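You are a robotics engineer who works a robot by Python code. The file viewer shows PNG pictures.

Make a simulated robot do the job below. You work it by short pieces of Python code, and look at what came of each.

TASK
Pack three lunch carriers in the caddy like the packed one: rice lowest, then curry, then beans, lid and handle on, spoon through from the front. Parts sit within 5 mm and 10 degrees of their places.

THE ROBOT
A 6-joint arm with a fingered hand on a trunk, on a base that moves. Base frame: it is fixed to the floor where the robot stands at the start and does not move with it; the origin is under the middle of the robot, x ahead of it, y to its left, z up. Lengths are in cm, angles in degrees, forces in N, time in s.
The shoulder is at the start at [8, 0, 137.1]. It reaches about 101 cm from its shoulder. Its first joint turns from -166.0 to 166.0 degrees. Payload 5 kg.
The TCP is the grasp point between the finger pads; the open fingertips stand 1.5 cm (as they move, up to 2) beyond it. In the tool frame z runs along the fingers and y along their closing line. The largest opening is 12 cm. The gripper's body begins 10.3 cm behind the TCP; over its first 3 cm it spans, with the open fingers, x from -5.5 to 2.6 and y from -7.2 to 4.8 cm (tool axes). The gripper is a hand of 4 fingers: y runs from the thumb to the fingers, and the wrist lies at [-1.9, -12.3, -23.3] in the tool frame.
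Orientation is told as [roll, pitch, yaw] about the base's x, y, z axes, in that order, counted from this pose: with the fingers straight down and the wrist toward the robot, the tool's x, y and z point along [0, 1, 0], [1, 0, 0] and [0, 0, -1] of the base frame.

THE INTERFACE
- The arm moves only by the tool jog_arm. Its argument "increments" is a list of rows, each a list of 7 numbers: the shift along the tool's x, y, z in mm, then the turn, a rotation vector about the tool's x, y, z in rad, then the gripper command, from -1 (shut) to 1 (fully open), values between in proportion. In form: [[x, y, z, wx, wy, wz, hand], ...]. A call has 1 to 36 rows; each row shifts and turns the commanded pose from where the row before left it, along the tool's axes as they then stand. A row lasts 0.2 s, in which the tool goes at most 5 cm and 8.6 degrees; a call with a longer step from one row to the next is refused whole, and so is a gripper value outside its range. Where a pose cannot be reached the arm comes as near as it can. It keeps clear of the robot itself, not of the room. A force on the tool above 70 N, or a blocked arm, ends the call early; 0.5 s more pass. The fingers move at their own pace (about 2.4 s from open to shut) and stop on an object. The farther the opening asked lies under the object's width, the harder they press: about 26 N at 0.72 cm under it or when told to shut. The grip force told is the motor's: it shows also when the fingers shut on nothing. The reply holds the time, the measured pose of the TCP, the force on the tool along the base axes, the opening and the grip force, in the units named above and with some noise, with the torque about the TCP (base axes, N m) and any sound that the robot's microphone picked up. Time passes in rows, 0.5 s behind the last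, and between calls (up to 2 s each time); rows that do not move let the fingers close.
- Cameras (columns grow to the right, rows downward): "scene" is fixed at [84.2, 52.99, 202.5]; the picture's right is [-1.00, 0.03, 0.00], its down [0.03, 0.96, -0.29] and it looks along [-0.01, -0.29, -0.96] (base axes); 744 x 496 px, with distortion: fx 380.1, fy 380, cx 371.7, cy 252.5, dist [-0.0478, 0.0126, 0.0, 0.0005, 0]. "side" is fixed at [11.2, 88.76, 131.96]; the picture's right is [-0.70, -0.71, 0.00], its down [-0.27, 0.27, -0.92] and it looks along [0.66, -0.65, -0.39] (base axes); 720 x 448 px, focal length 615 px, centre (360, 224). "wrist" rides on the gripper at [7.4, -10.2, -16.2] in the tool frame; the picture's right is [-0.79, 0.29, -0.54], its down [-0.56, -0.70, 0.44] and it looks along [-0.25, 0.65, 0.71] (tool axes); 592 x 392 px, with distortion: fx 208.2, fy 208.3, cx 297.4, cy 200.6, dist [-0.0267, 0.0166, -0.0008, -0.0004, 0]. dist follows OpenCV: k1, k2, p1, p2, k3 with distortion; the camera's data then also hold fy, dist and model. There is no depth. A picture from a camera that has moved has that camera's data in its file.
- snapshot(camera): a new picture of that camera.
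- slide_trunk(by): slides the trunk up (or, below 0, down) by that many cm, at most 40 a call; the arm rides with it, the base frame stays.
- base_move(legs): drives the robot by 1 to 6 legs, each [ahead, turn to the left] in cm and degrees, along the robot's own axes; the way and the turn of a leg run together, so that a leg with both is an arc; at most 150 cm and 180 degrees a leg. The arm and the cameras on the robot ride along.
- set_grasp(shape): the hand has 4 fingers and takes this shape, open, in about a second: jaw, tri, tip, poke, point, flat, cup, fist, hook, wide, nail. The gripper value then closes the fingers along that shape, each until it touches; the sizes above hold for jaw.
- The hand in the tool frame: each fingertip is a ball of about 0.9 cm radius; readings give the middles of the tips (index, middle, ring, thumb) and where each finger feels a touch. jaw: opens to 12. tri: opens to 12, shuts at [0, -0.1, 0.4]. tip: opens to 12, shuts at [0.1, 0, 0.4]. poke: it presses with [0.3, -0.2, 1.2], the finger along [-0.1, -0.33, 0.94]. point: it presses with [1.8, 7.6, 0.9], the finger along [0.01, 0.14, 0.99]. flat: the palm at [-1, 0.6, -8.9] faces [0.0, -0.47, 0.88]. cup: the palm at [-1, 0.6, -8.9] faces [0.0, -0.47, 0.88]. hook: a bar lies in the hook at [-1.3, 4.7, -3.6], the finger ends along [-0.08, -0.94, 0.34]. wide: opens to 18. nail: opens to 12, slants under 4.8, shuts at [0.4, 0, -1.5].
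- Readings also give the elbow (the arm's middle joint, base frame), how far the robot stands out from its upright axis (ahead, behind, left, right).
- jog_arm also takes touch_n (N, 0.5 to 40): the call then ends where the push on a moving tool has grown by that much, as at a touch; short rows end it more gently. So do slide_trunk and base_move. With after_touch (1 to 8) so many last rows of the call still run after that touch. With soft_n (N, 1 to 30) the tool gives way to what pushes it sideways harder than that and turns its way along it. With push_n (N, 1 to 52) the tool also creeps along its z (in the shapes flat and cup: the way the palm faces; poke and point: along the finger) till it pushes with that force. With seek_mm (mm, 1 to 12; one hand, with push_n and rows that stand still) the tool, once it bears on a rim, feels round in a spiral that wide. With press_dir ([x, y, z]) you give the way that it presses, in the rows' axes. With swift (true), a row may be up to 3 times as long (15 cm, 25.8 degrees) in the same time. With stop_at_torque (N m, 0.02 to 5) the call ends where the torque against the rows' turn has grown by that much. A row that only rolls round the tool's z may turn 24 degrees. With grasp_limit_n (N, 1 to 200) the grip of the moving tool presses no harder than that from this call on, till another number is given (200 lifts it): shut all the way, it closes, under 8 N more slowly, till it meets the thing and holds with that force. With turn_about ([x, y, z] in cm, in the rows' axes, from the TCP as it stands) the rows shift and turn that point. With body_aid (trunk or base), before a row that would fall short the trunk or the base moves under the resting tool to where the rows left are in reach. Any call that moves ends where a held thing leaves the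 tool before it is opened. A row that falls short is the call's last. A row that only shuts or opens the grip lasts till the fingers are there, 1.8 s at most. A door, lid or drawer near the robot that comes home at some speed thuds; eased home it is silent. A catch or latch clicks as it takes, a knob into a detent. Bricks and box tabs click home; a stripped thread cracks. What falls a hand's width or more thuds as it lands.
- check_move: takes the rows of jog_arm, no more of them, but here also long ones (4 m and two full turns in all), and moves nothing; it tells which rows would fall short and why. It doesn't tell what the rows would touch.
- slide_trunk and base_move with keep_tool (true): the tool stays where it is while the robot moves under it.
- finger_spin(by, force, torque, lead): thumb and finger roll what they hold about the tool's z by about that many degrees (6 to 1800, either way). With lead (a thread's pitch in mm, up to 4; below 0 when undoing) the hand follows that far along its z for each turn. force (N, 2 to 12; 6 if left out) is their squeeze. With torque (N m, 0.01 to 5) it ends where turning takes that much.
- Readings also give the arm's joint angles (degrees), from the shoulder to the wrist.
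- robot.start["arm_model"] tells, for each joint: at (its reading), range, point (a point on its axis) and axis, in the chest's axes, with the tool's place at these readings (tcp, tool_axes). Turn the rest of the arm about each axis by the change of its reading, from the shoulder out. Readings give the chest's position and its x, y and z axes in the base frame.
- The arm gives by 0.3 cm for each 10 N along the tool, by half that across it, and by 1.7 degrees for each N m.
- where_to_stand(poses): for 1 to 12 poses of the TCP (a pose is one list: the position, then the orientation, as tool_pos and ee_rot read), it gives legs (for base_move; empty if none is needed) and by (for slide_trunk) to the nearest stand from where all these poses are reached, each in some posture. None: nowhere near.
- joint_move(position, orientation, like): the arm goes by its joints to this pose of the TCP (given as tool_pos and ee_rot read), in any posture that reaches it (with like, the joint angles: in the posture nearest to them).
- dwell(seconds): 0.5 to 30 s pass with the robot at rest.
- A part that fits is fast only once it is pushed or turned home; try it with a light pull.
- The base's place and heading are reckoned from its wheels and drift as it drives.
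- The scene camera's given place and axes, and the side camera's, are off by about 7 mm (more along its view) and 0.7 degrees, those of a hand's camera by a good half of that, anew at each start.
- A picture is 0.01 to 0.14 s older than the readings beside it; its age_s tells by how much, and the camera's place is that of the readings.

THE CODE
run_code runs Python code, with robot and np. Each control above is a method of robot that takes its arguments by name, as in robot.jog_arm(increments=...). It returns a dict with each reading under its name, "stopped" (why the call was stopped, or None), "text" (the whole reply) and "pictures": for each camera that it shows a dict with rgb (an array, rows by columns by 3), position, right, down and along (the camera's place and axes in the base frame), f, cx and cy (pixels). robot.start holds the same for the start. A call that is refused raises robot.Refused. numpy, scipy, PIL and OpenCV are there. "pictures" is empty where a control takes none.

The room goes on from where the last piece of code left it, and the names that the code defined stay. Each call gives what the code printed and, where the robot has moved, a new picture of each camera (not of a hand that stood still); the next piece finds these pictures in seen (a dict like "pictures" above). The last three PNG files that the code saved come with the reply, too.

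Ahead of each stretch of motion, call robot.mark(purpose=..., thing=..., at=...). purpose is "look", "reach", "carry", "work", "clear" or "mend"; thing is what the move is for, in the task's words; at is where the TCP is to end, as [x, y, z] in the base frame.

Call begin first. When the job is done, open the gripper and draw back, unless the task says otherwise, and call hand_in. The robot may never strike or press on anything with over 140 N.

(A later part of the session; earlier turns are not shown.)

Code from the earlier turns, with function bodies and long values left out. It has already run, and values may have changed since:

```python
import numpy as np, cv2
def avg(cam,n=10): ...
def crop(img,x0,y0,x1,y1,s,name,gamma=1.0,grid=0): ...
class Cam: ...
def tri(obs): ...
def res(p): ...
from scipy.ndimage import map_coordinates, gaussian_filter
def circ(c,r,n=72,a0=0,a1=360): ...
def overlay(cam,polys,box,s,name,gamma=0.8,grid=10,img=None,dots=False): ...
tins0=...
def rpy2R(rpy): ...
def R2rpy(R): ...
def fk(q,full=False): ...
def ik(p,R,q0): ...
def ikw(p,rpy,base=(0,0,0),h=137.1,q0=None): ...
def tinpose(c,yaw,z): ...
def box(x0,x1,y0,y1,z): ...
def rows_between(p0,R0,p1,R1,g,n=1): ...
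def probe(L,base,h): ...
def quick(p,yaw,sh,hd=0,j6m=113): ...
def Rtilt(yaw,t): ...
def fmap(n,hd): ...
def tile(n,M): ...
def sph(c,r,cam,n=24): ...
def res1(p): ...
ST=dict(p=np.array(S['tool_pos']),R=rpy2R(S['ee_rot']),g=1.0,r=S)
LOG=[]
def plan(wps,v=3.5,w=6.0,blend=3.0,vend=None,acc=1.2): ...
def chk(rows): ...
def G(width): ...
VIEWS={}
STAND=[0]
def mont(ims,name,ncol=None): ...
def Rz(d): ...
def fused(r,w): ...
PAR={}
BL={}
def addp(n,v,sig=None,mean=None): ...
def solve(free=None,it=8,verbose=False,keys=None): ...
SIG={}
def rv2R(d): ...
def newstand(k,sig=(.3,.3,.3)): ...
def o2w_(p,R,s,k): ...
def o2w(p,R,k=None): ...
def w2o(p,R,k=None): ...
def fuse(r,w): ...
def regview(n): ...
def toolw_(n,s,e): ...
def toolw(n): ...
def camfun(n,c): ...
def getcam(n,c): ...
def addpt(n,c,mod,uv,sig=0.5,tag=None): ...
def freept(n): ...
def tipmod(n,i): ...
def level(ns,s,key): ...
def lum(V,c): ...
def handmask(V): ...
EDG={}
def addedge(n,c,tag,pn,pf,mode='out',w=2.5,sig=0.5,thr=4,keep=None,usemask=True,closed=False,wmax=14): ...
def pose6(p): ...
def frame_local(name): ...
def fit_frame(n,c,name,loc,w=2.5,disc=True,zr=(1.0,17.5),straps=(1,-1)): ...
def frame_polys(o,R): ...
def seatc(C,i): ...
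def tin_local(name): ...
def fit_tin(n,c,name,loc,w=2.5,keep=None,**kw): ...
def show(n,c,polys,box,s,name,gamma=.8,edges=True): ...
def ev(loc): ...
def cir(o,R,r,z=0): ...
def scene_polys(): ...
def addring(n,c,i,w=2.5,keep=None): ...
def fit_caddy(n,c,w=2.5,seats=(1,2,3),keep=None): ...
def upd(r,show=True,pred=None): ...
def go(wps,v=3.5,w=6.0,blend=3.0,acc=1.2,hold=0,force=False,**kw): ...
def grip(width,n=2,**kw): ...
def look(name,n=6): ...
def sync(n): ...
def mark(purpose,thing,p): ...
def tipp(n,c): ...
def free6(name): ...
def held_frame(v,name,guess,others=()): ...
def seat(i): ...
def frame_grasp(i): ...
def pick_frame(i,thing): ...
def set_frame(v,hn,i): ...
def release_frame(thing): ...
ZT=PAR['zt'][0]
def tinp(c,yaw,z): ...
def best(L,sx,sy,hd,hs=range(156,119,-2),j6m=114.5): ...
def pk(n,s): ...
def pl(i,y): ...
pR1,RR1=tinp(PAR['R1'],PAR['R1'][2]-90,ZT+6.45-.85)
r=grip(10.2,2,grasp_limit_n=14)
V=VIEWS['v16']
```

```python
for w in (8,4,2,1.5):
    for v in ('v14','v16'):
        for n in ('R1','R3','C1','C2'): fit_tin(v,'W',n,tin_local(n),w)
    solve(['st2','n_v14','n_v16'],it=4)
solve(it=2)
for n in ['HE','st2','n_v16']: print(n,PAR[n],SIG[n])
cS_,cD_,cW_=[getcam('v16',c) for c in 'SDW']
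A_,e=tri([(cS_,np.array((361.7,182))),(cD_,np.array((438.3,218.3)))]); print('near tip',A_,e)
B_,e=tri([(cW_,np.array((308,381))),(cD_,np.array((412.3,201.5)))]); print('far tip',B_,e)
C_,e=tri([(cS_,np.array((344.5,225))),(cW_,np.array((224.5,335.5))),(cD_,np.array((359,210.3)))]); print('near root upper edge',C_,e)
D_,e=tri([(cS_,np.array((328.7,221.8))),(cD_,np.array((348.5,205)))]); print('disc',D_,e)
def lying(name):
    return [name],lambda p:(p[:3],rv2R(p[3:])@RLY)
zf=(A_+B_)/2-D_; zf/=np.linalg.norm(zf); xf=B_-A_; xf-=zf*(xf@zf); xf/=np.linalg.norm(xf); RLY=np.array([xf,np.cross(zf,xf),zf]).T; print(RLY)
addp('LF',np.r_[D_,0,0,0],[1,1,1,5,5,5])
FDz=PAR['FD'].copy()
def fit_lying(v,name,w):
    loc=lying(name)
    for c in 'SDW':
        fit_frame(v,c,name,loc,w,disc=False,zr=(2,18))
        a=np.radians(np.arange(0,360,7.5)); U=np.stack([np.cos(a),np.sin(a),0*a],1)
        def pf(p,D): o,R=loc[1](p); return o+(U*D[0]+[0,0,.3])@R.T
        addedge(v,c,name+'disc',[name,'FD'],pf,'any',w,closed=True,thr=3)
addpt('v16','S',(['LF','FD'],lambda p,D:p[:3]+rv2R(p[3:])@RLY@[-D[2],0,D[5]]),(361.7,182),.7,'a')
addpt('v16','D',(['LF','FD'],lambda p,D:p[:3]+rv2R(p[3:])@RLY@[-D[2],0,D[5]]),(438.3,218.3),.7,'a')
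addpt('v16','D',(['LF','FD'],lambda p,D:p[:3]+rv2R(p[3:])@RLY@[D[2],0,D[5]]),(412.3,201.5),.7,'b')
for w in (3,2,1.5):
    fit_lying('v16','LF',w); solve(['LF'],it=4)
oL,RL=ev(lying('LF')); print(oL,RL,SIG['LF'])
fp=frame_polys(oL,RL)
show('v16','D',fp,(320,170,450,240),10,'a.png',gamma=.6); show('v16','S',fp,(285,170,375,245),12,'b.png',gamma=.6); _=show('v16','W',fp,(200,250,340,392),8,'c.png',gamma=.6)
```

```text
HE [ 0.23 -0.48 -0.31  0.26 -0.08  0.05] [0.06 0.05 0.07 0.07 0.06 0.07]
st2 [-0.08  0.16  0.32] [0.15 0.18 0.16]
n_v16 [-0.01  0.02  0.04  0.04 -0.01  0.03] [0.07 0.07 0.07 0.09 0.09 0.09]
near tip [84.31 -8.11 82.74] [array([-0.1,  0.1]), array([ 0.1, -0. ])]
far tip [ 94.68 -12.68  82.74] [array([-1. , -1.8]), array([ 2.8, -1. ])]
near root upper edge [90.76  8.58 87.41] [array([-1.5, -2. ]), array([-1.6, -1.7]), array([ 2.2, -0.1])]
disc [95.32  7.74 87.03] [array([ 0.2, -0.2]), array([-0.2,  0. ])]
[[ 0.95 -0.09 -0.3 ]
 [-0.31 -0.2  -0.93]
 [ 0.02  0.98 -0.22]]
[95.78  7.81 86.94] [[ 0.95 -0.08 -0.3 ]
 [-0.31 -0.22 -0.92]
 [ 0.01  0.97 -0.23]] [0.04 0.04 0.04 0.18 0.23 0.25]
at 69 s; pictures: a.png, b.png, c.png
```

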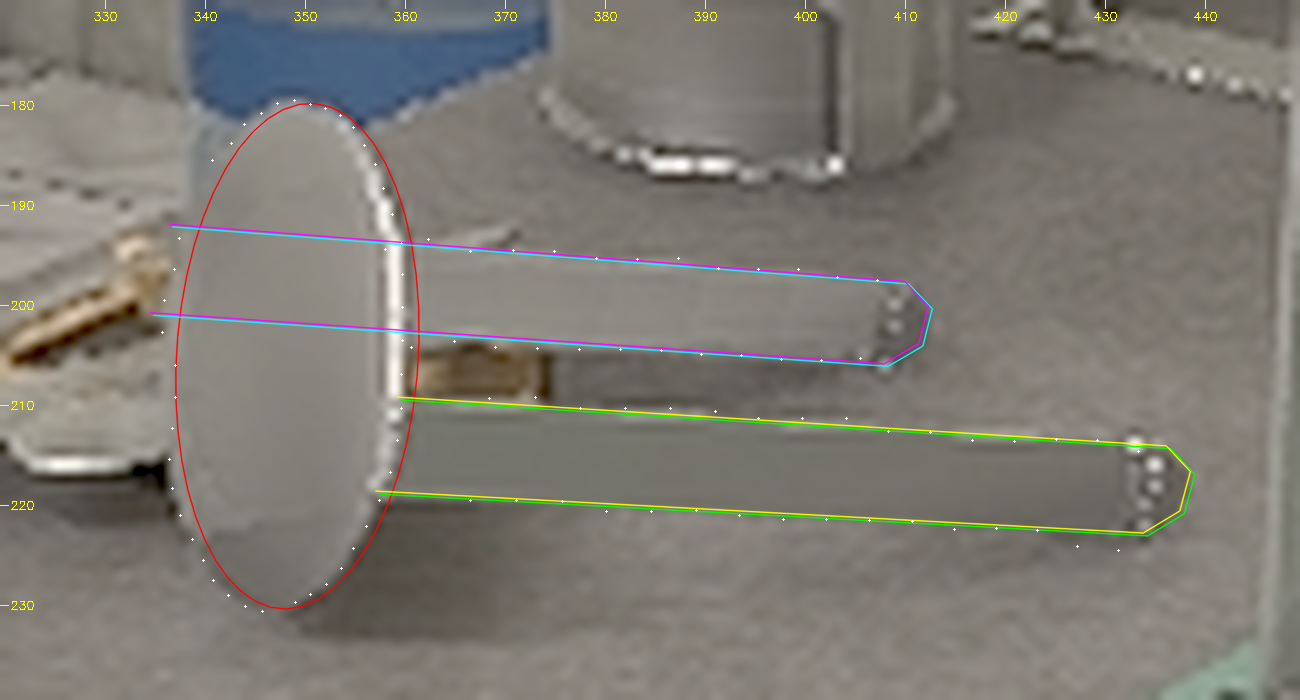

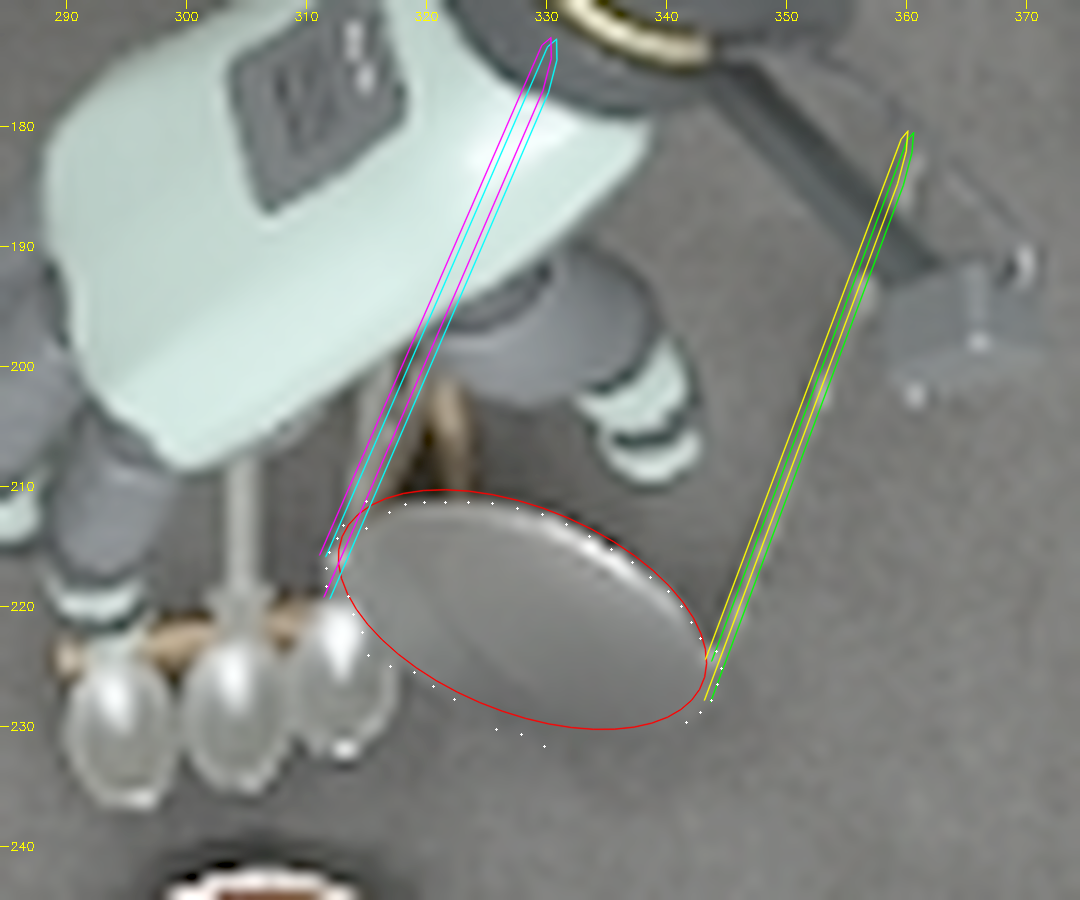

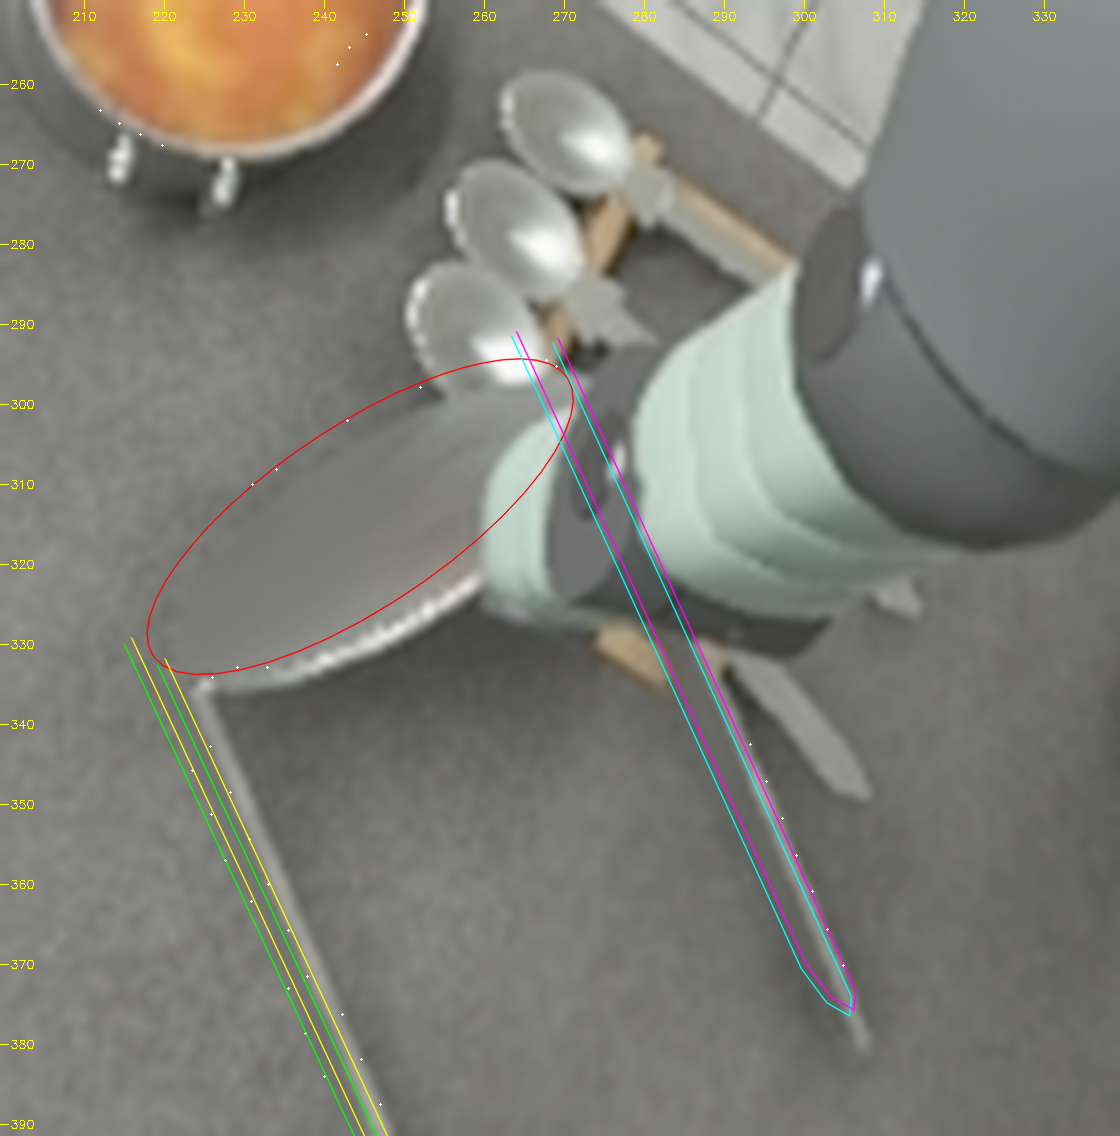

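```python
def coarse(v,circles,rng=(3,3,3),step=(.3,.3,.5)):
    V=VIEWS[v]; k=f"st{V['stand']}"; g=gaussian_filter(V['W'].img.astype(np.float32).mean(-1),1.2); s0=PAR[k].copy(); m=handmask(V)
    Xi=np.vstack([circ(c,r-.17,40) for c,r in circles]); Xo=np.vstack([circ(c,r+.45,40) for c,r in circles]); out=[]
    for dx in np.arange(-rng[0],rng[0]+.01,step[0]):
        for dy in np.arange(-rng[1],rng[1]+.01,step[1]):
            for da in np.arange(-rng[2],rng[2]+.01,step[2]):
                PAR[k]=s0+[dx,dy,da]; cam=getcam(v,'W'); a=cam.proj(Xi); b=cam.proj(Xo)
                ok=(a[:,0]>1)&(a[:,0]<590)&(a[:,1]>1)&(a[:,1]<390)&(((Xi-cam.C)@cam.R[2])>3); a=a[ok]; b=b[ok]; o2=m[a[:,1].astype(int),a[:,0].astype(int)]==0; a=a[o2]; b=b[o2]
                out.append((np.clip(map_coordinates(g,a.T[::-1],order=1)-map_coordinates(g,b.T[::-1],order=1,mode='nearest'),-40,60).sum(),dx,dy,da))
    out.sort(reverse=True); PAR[k]=s0+out[0][1:]; print('coarse',np.array(out[:3]))
def delview(v,tag=None):
    for k in list(BL):
        if k[0] in('edge','pt') and k[1]==v and (tag is None or str(k[3]).startswith(tag)): BL.pop(k); EDG.pop(k,None)
delview('v14'); delview('v16'); solve(it=2)
tc=lambda n:(ev(tin_local(n))[0],5.1)
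coarse('v16',[tc(n) for n in ('R1','R3','C1','C2')])
BL['prior','st2']=(['st2'],lambda a:a/np.array([3,3,3.]),False)
for w in (3,2,1.5):
    for v in ('v14','v16'):
        for n in ('R1','R3','C1','C2'): fit_tin(v,'W',n,tin_local(n),w)
    solve(['st2','n_v14','n_v16'],it=4)
for n in ['HE','st2','n_v16']: print(n,PAR[n],SIG[n])
show('v16','W',[cir(*ev(tin_local(n)),5.1) for n in ('R1','R3','C1','C2')],(0,90,300,392),4,'a.png')
mont([show('v16','D',tipp('v16','D'),(270,50,370,110),10,None),show('v16','S',tipp('v16','S'),(270,190,360,230),11,None)],'b.png',1)
```

```text
coarse [[3832.62   -0.     -0.3     2.  ]
 [3811.46   -0.      0.3     1.5 ]
 [3716.28   -0.3     0.3     1.5 ]]
HE [ 0.23 -0.48 -0.3   0.26 -0.08  0.04] [0.06 0.05 0.07 0.07 0.06 0.07]
st2 [0.   0.16 1.63] [0.07 0.1  0.08]
n_v16 [ 0.01  0.01 -0.1  -0.02  0.    0.01] [0.06 0.06 0.05 0.08 0.09 0.08]
at 69 s; pictures: a.png, b.png
```

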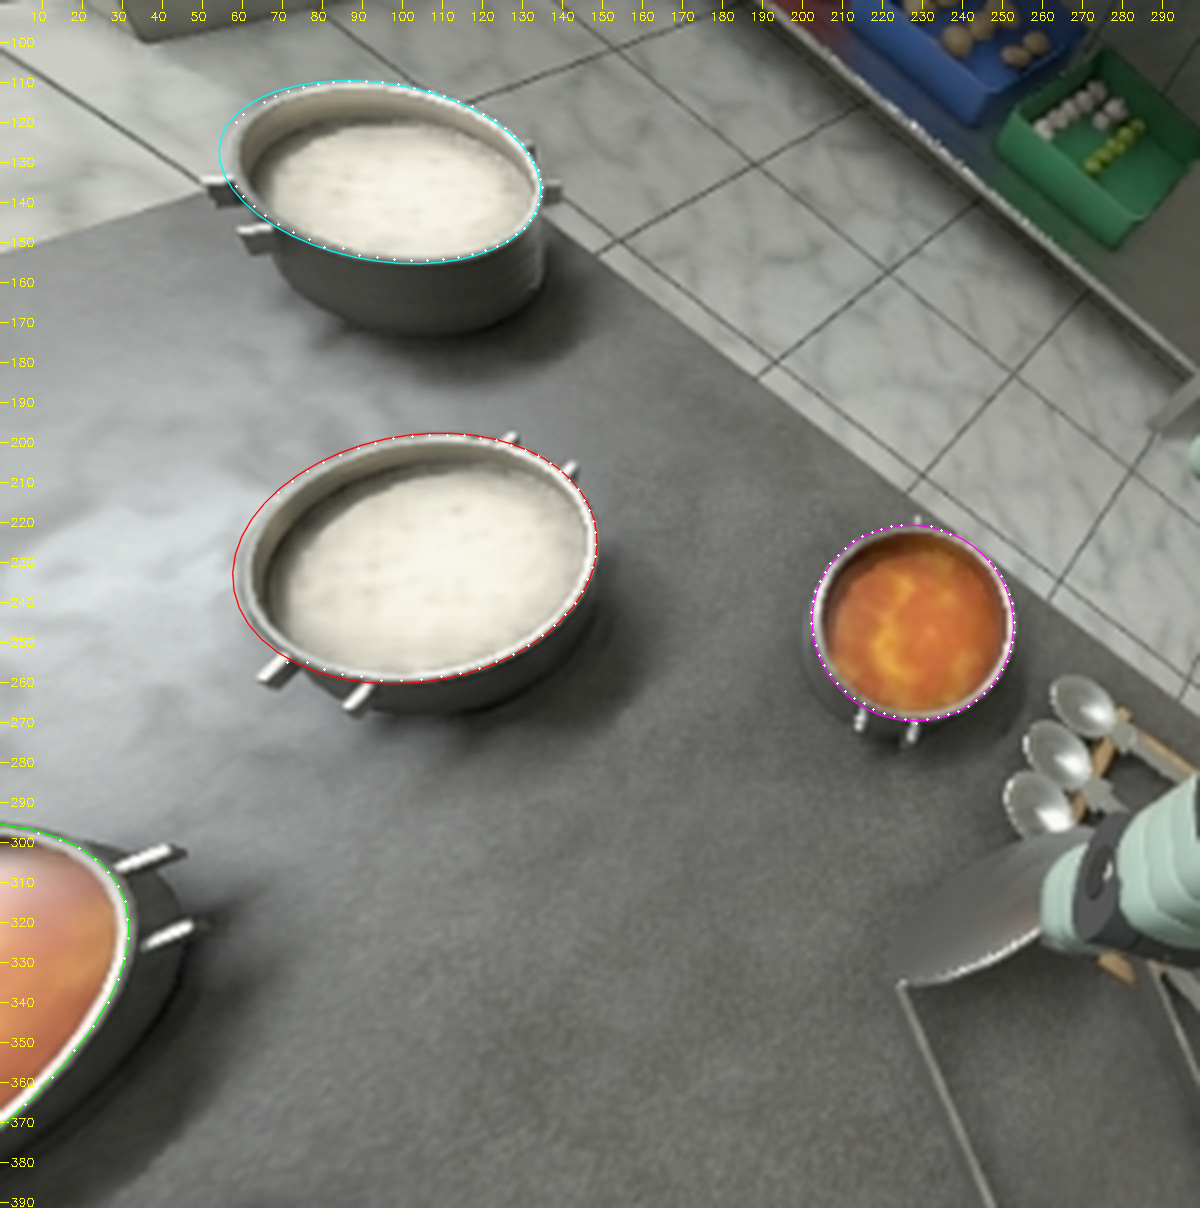

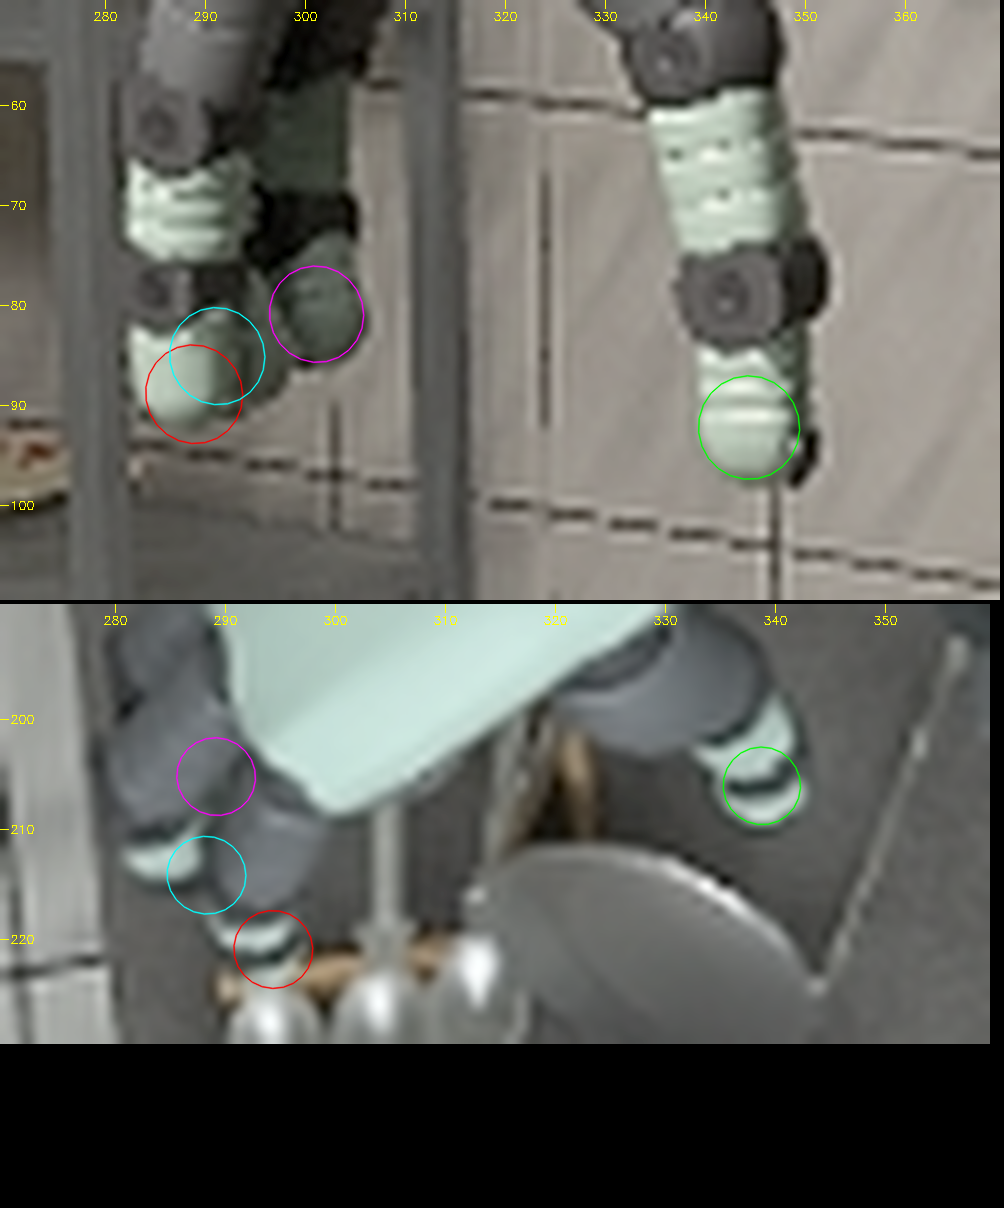

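```python
cS_,cD_,cW_=[getcam('v16',c) for c in 'SDW']
mk=lambda v:(['LF','FD'],lambda p,D:p[:3]+rv2R(p[3:])@RLY@v(D))
addpt('v16','S',mk(lambda D:[-D[2],0,D[5]]),(361.3,182),1,'a'); addpt('v16','D',mk(lambda D:[-D[2],0,D[5]]),(438.3,218.3),.5,'a')
addpt('v16','D',mk(lambda D:[D[2],0,D[5]]),(412.3,201.5),.5,'b'); addpt('v16','W',mk(lambda D:[D[2],.5,D[5]]),(308,381),1,'b')
addpt('v16','W',mk(lambda D:[-D[2],1,0.1]),(224.3,335.3),.7,'c'); addpt('v16','S',mk(lambda D:[-D[2],1,0.1]),(344,225),.7,'c')
solve(['LF'])
for w in (2,1.5,1.2):
    fit_lying('v16','LF',w); solve(['LF'],it=4)
oL,RL=ev(lying('LF')); print(oL,RL)
fp=frame_polys(oL,RL)
mont([show('v16','D',fp,(320,170,450,240),7,None,gamma=.6),show('v16','S',fp,(285,170,375,245),8,None,gamma=.6)],'a.png',1); _=show('v16','W',fp,(200,250,340,392),7,'b.png',gamma=.6)
def topview(cam,z,x0,x1,y0,y1,s=25,polys=(),gamma=.7):
    X,Y=np.meshgrid(np.arange(x1,x0,-1/s),np.arange(y1,y0,-1/s),indexing='ij'); uv=cam.proj(np.stack([X,Y,0*X+z],-1)).astype(np.float32)
    im=cv2.remap(cam.img,uv[...,0],uv[...,1],cv2.INTER_CUBIC); im=np.ascontiguousarray((255*(im/255.)**gamma).astype(np.uint8))
    for x in range(int(np.ceil(x0)),int(x1)+1,2): cv2.putText(im,str(x),(0,int((x1-x)*s)+4),0,.35,(255,255,0),1); cv2.line(im,(22,int((x1-x)*s)),(30,int((x1-x)*s)),(255,255,0),1)
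    for y in range(int(np.ceil(y0)),int(y1)+1,2): cv2.putText(im,str(y),(int((y1-y)*s)-6,20),0,.35,(255,255,0),1); cv2.line(im,(int((y1-y)*s),0),(int((y1-y)*s),8),(255,255,0),1)
    for P in polys:
        P=np.array(P); cv2.polylines(im,[np.round(np.stack([(y1-P[:,1])*s,(x1-P[:,0])*s],1)*16).astype(np.int32)],False,(255,0,0),1,cv2.LINE_AA,4)
    return im
mont([topview(cS_,84,82,112,-14,16,24,fp),topview(cW_,84,82,112,-14,16,24,fp)],'c.png',2)
for s in range(2,19,2): print(s,oL+RL@[5.5,0,s],oL+RL@[-5.5,0,s])
```

```text
[95.61  8.1  87.1 ] [[ 0.95 -0.08 -0.3 ]
 [-0.31 -0.22 -0.92]
 [ 0.01  0.97 -0.23]]
2 [100.23   4.52  86.67] [89.79  7.98 86.6 ]
4 [99.62  2.68 86.21] [89.18  6.13 86.13]
6 [99.01  0.83 85.74] [88.57  4.29 85.67]
8 [98.4  -1.02 85.28] [87.96  2.44 85.2 ]
10 [97.79 -2.87 84.81] [87.35  0.59 84.74]
12 [97.19 -4.71 84.35] [86.74 -1.26 84.27]
14 [96.58 -6.56 83.88] [86.14 -3.1  83.8 ]
16 [95.97 -8.41 83.42] [85.53 -4.95 83.34]
18 [ 95.36 -10.26  82.95] [84.92 -6.8  82.87]
at 69 s; pictures: a.png, b.png, c.png
```

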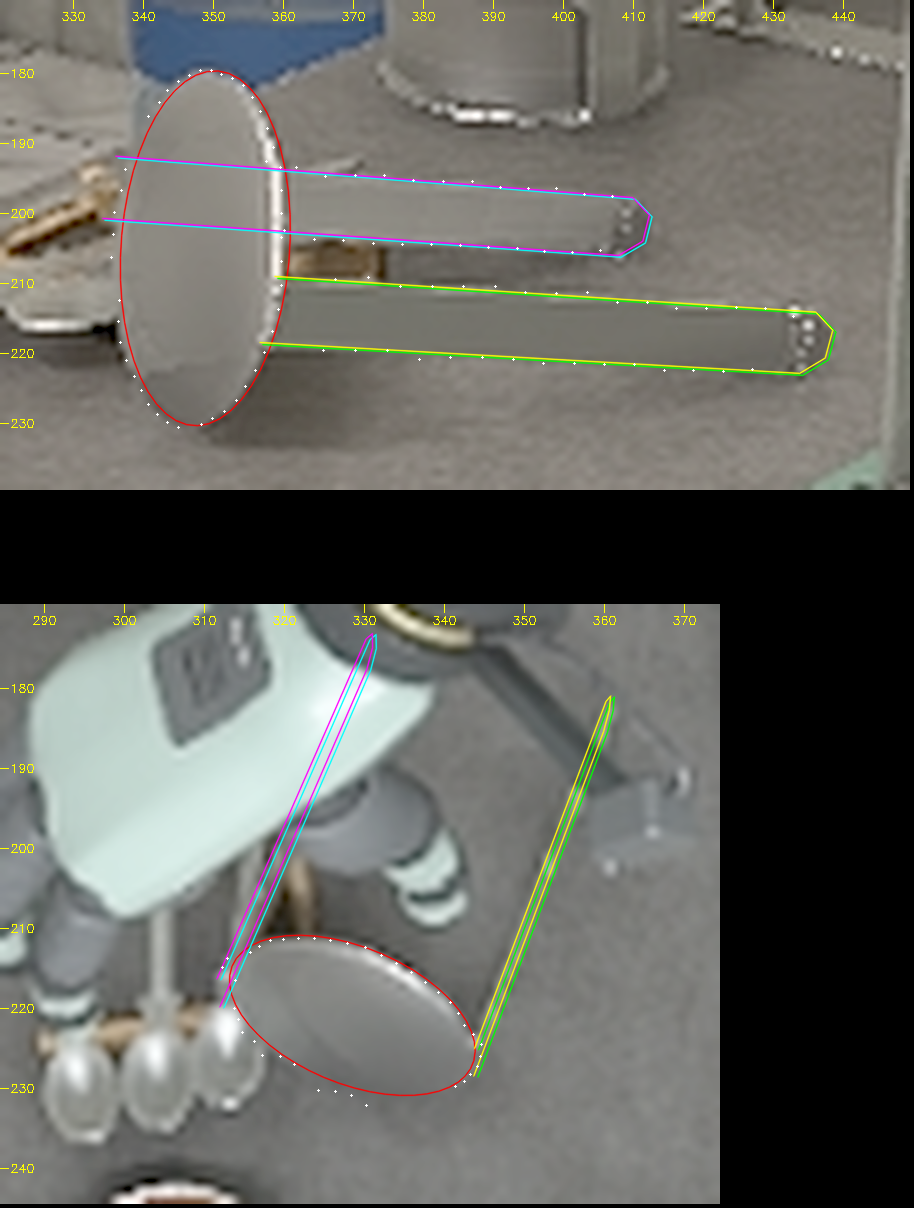

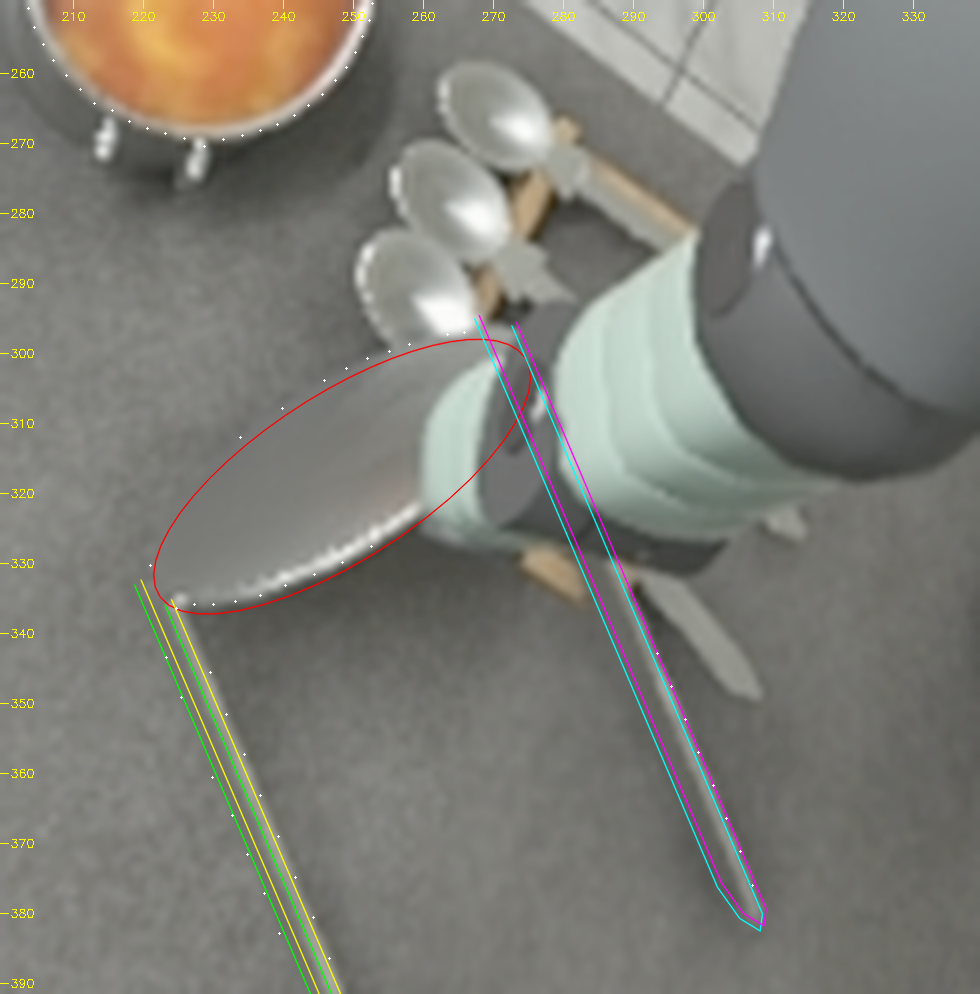

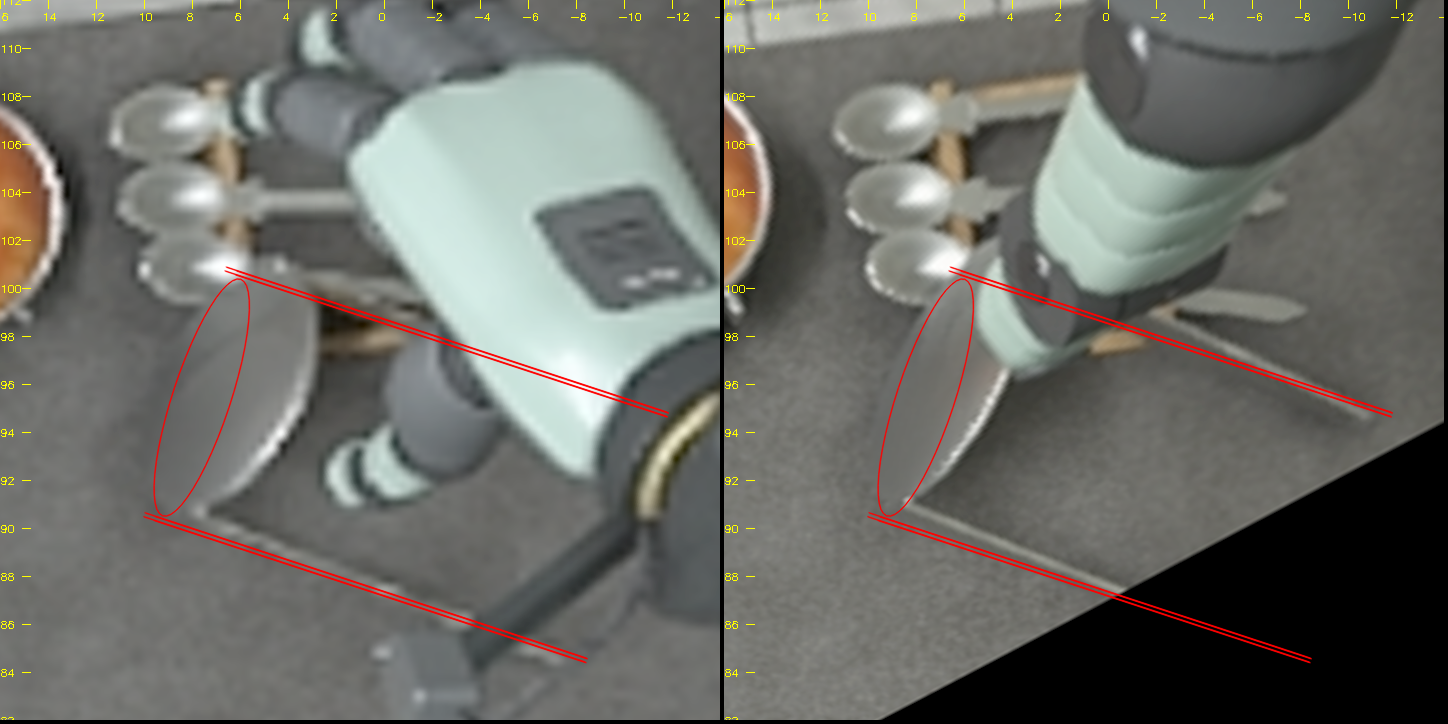

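```python
# strap corners seen close up
addp('FT',[.5,.8,1.3,.85,1.45],[.2,.3,.3,.3,.3])   # top half width, shoulder depth, eye width, eye top depth, eye bottom depth
def fcorner(name,s,i,j,kind):
    def f(fr,z,D,T):
        y,h={'top':(T[0],0),'sh':(D[3],T[1]),'et':(T[2]/2,T[3]),'eb':(T[2]/2,T[4])}[kind]
        return np.r_[fr[:2],z[0]]+Rz(fr[2])@[s*(D[2]+i*D[4]),j*y,D[5]-h]
    return [name,'zt','FD','FT'],f
for v,nm,L in [('v7','F3',[((1,1,'top'),(121.3,234.8)),((1,-1,'top'),(130.8,240.3)),((-1,1,'top'),(123.5,231.5)),((-1,-1,'top'),(133.3,237.7)),((1,1,'sh'),(115,233.5)),((1,-1,'sh'),(138.3,248.5)),((-1,-1,'sh'),(140.7,245)),((1,1,'eb'),(121,240.8)),((1,-1,'eb'),(133,247.7)),((1,1,'et'),(119.7,237.7))]),
   ('v4','F2',[((1,1,'top'),(128,183.5)),((1,-1,'top'),(138.3,190.5)),((-1,1,'top'),(131,181)),((-1,-1,'top'),(141.2,188.3)),((1,1,'sh'),(121,184)),((1,-1,'sh'),(145.3,201)),((-1,-1,'sh'),(148,198)),((1,1,'et'),(126,188.5)),((1,1,'eb'),(127.5,194)),((1,-1,'eb'),(140,202.3))])]:
    for (i,j,k),uv in L: addpt(v,'W',fcorner(nm,-1,i,j,k),uv,.35,f'{nm}c{i}{j}{k}')
for w in (2,1.5):
    for i in (2,3): fit_frame('v4','W',f'F{i}',frame_local(f'F{i}'),w)
    solve(['n_v4'],it=3)
solve(it=3); print('FD',PAR['FD'],'FT',PAR['FT'],SIG['FT'])
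# seated frames
addp('zs',[83.1],[.15])
def seat_local(i): return [f'G{i}','zs'],lambda f,z:(np.array([f[0],f[1],z[0]]),Rz(f[2]))
for i in (1,2): addp(f'G{i}',[*seat(i)[:2],5.2],[.3,.3,2])
for w in (2.5,1.5):
    for v,c,ii in [('v8','W',(1,)),('v9','W',(1,)),('v11','W',(1,2)),('v12','W',(1,2)),('v16','D',(1,2)),('v10','D',(1,2))]:
        for i in ii: fit_frame(v,c,f'G{i}',seat_local(i),w,disc=(c=='W'))
    for v in ('v11','v12'):
        for n in ('R1','R2','R3','C1','C2','C3','B1'): fit_tin(v,'W',n,tin_local(n),w)
    solve(['G1','G2','n_v9','n_v11','n_v12','n_v8'],it=3)
solve(it=2)
for n in ['HE','FD','TD','zs','G1','G2','st2']: print(n,PAR[n],SIG[n])
print(seat(1),seat(2))
addp('LG',[1.28,.7],[.1,.3])
def fit_lugs(n,c,name,loc,w=2.5,sides=(1,-1),**kw):
    pn,lf=loc; k=len(pn); rr=np.linspace(5.2,5.7,4); cam=getcam(n,c); o,R=lf(*[PAR[a] for a in pn])
    for s in sides:
        for j in (1,-1):
            def pf(*a,s=s,j=j): o,R=lf(*a[:k]); return o+np.stack([s*rr,0*rr+j*a[k][0],0*rr-a[k][1]],1)@R.T
            def keep(X,cam):
                t=((o-X)@R[:,2])/((cam.C-X)@R[:,2]); Q=X+(cam.C-X)*t[:,None]; return np.linalg.norm(Q-o,axis=1)>5.2
            addedge(n,c,f'{name}lug{s}{j}',pn+['LG'],pf,'bright',w,thr=5,sig=.7,keep=keep,**kw)
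def tin_polys(o,R,H=None):
    L=PAR['LG']; P=[cir(o,R,PAR['TD'][0])]
    for s in(1,-1):
        for j in(1,-1): P.append(o+np.array([[s*4.85,j*L[0],-L[1]],[s*5.85,j*L[0],-L[1]],[s*5.85,j*L[0],-L[1]-1.5]])@R.T)
    if H: P.append(cir(o,R,5.0,-H+.7))
    return P
for w in (3,2):
    for v,ns in [('v10',('R1','R3','C1','C2')),('v11',('R1','R2','C2','C3','B1')),('v12',('R1','R2','C2','C3','B1')),('v16',('R1','R3','C1','C2')),('v1',('B2',)),('v3',('B2',))]:
        for n in ns: fit_lugs(v,'W',n,tin_local(n),w)
    solve(['LG']+list(tins0),it=3)
for n in ['LG']+list(tins0): print(n,PAR[n],SIG[n])
TP=sum([tin_polys(*ev(tin_local(n))) for n in tins0],[]); GP=sum([frame_polys(*ev(seat_local(i))) for i in (1,2)],[])
show('v12','W',TP+GP,(0,40,400,392),3.5,'a.png') if False else None
show('v12','W',TP+GP,(0,40,400,392),3,'a.png'); show('v12','W',GP,(260,290,400,392),9,'b.png'); _=show('v16','D',GP,(435,120,565,270),8,'c.png')
```

```text
FD [ 5.19  0.5   5.39  0.98  0.11 19.6 ] FT [0.39 0.82 1.05 0.94 1.73] [0.01 0.04 0.02 0.05 0.04]
HE [ 0.23 -0.47 -0.33  0.3  -0.08  0.07] [0.05 0.05 0.07 0.06 0.05 0.06]
FD [ 5.19  0.5   5.39  0.97  0.12 19.61] [0.01 0.06 0.01 0.   0.   0.07]
TD [5.07 6.48 5.15 4.53] [0.01 0.07 0.06 0.07]
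zs [83.06] [0.1]
G1 [ 71.15 -13.61   4.59] [0.09 0.1  0.27]
G2 [69.96 -0.12  3.32] [0.09 0.09 0.25]
st2 [0.   0.19 1.62] [0.13 0.14 0.12]
[ 71.28 -13.56  83.58] [70.09 -0.13 83.58]
LG [1.28 0.82] [0.01 0.03]
R1 [90.93 34.57 18.45] [0.01 0.01 0.22]
R2 [73.   46.89 24.29] [0.02 0.02 0.35]
R3 [100.6   50.46 -10.52] [0.02 0.02 0.37]
C1 [102.81  19.57  29.33] [0.01 0.01 0.4 ]
C2 [ 74.89  31.99 -20.4 ] [0.01 0.01 0.19]
C3 [ 59.52  45.1  -12.29] [0.01 0.01 0.41]
B1 [61.54 30.21 36.16] [0.02 0.02 0.23]
B2 [ 88.01 -32.15  36.74] [0.03 0.03 0.7 ]
B3 [110.48 -44.78  83.29] [0.06 0.07 3.  ]
at 69 s; pictures: a.png, b.png, c.png
```

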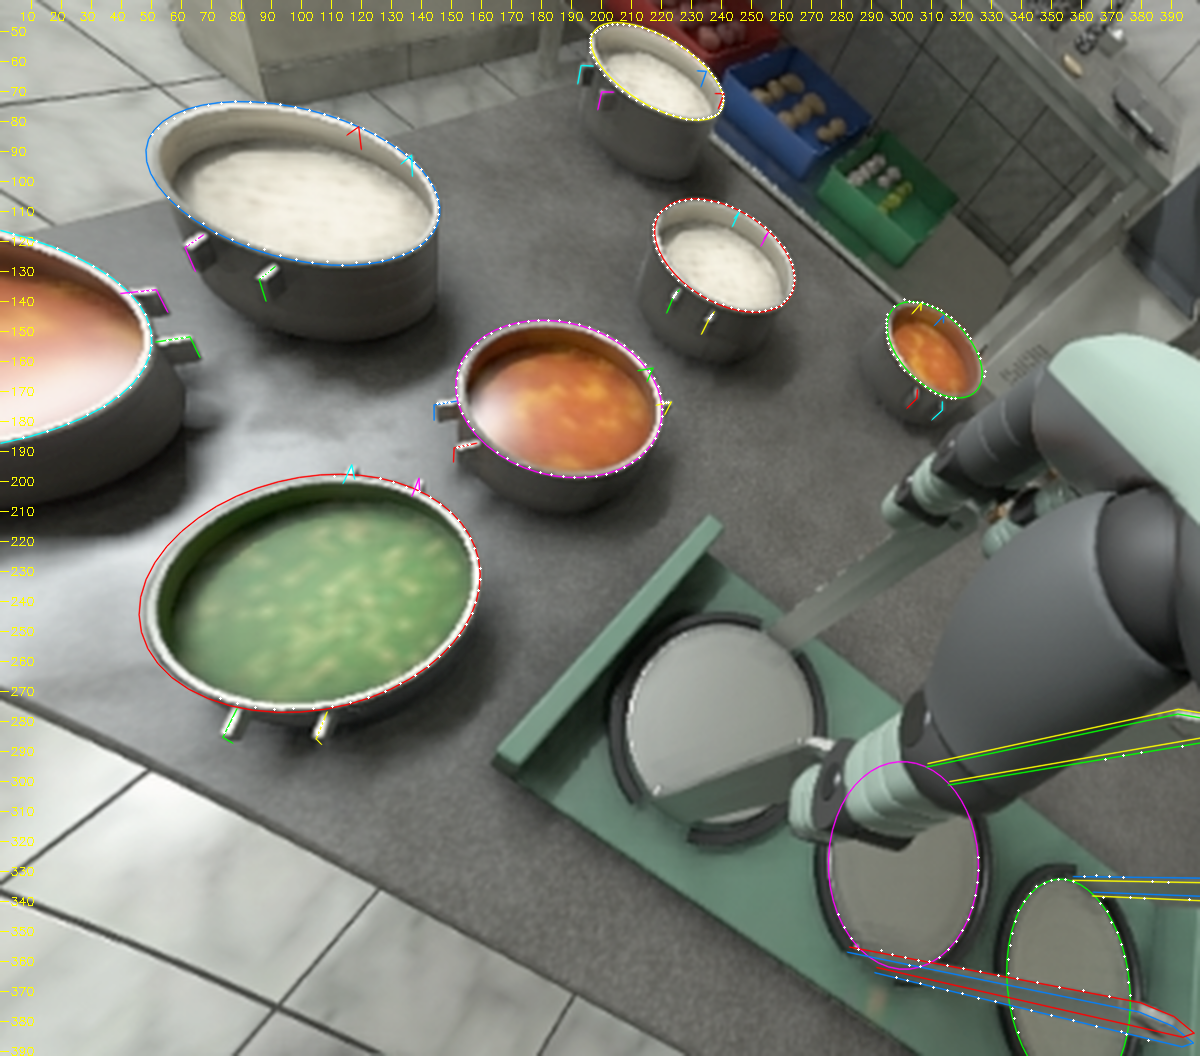

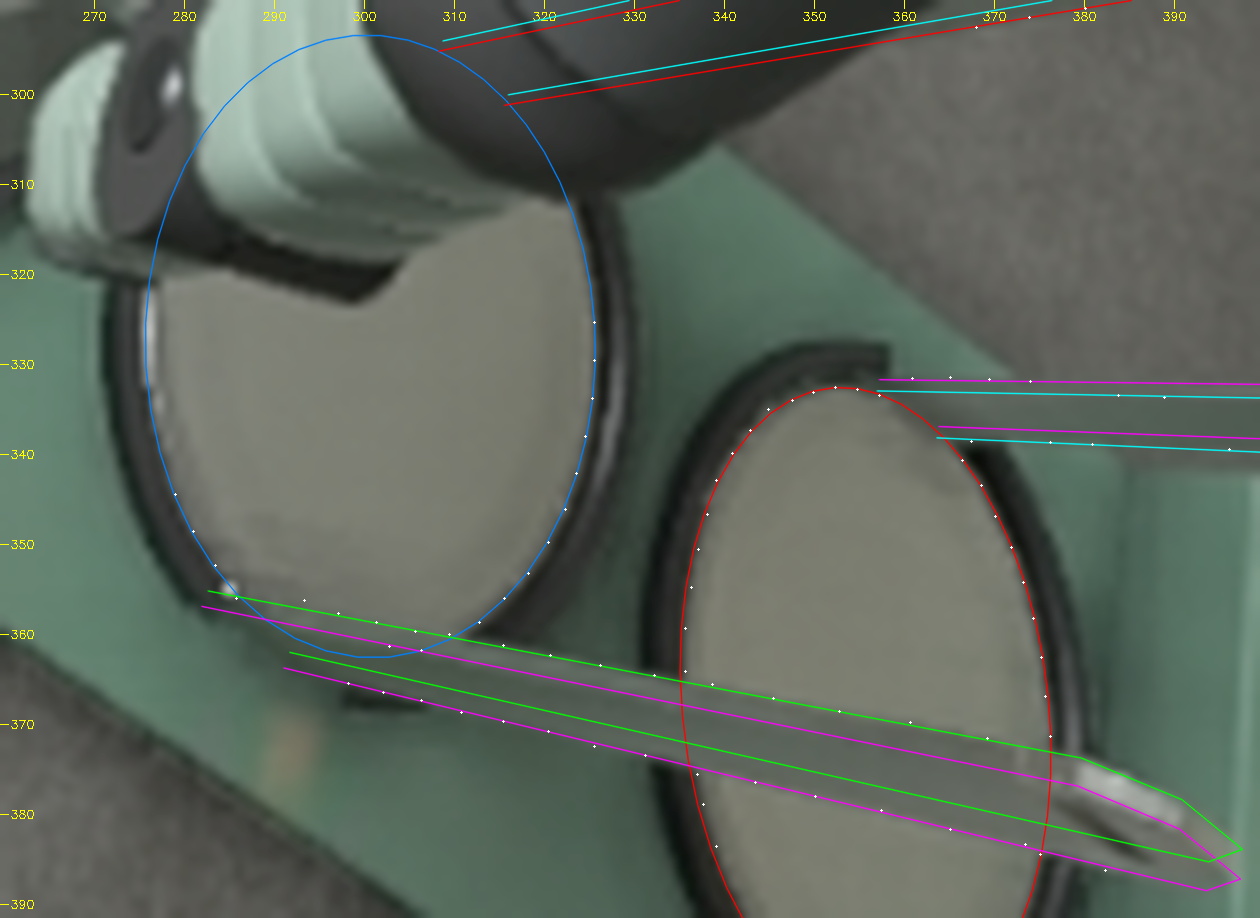

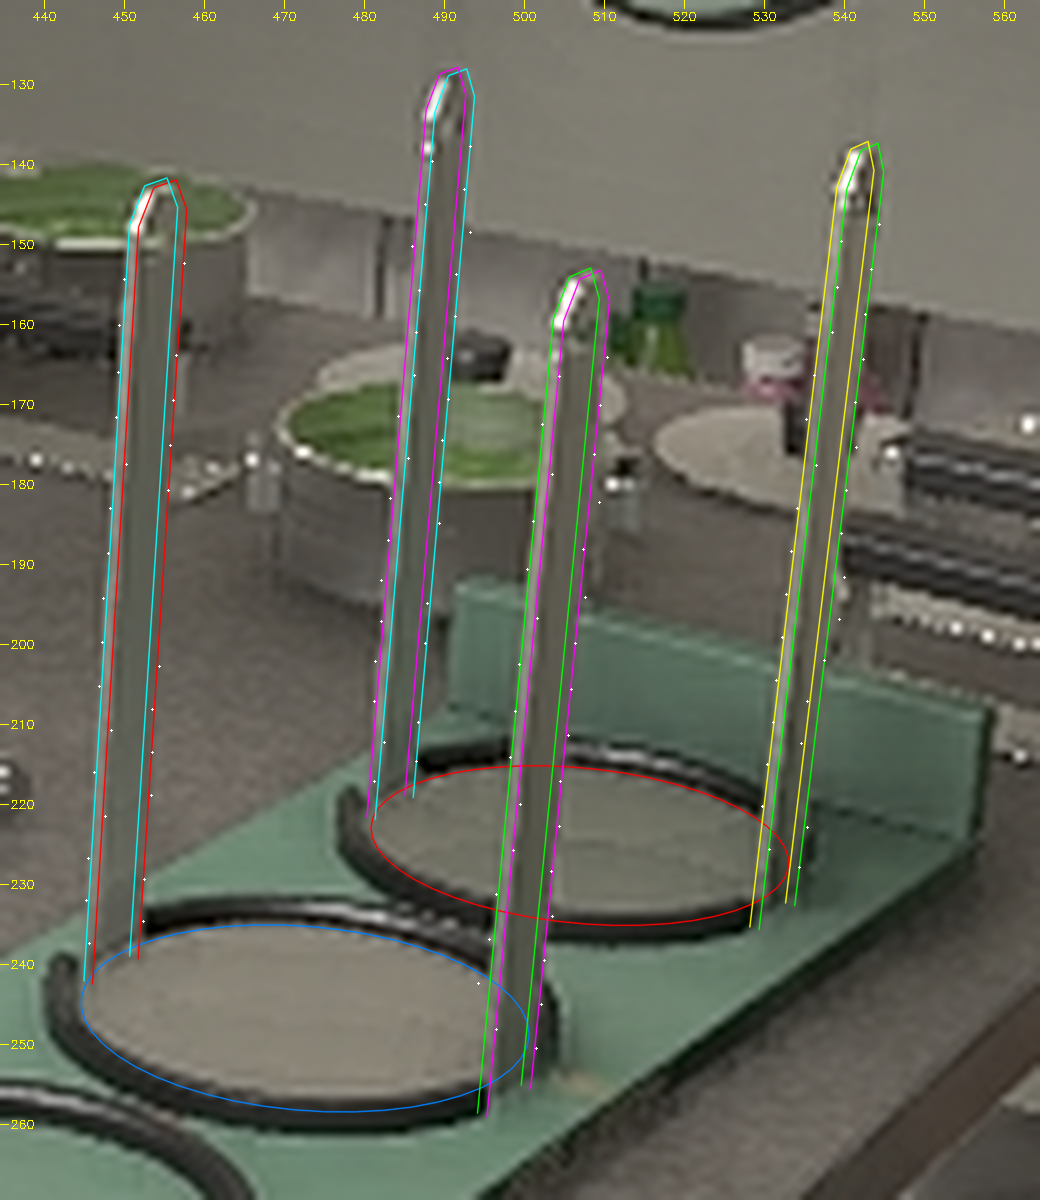

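```python
HANDPOLY=np.array([(592,215),(440,175),(385,147),(345,153),(295,188),(286,208),(292,222),(314,232),(303,262),(265,285),(252,305),(252,330),(262,347),(300,338),(395,272),(420,335),(490,392),(592,392)],np.int32)
TOFF=np.array([-1.35,.3,-.85])   # tin's rim centre in the tool frame
def tin_grasp(n,s):
    o,Rt=ev(tin_local(n)); R=rpy2R([0,0,PAR[n][2]+s]); return o-R@TOFF,R
def refit_tins(v,ns,lugs=()):
    for w in (3,1.5):
        for n in ns: fit_tin(v,'W',n,tin_local(n),w)
        for n in lugs: fit_lugs(v,'W',n,tin_local(n),w+.5)
        solve(['n_'+v,f"st{VIEWS[v]['stand']}"]+list(lugs),it=3)
sync('v16'); p,R=tin_grasp('R1',-90); print(p)
mark('reach','rice tin',p)
go([(p+[1,-4,11],R,1),(p+[0,0,4.5],R,1)],v=3.5,w=7,blend=4)
look('v17'); refit_tins('v17',('R1','R3','C1','C2'),('R1',)); solve(it=2)
for n in ['HE','st2','n_v17','R1']: print(n,PAR[n],SIG[n])
sync('v17'); print(ST['p'],tin_grasp('R1',-90)[0],ST['r']['fingertips'])
TP=sum([tin_polys(*ev(tin_local(n))) for n in tins0],[])
show('v17','W',TP+tipp('v17','W'),(100,120,420,392),4,'a.png'); _=show('v17','D',TP+tipp('v17','D'),(190,170,320,300),8,'b.png')
```

```text
[92.12 35.28 87.27]
t 73.5 stop None p [92.09 35.24 91.71] rpy [ -0.14   0.06 -71.65] F [-0.2, 0.8, 0.1] M [0.01, 0.02, 0.03] w 11.51 gf 0.0 q [30.2, 29.8, 0.0, 54.2, -33.6, -99.5, 113.1] h 155.83
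HE [ 0.21 -0.48 -0.38  0.32 -0.1   0.08] [0.05 0.04 0.06 0.05 0.05 0.06]
st2 [0.05 0.23 1.6 ] [0.12 0.12 0.11]
n_v17 [ 0.05 -0.01  0.03  0.05  0.   -0.01] [0.07 0.06 0.04 0.09 0.07 0.07]
R1 [90.91 34.62 18.42] [0.12 0.12 0.22]
[92.17 35.19 91.68] [92.1  35.33 87.3 ] [[0.83, 6.84, 0.38], [-1.45, 6.84, 0.53], [-3.6, 6.92, 0.11], [-0.01, -6.87, 0.18]]
at 74 s; pictures: scene, wrist, side, a.png, b.png
```

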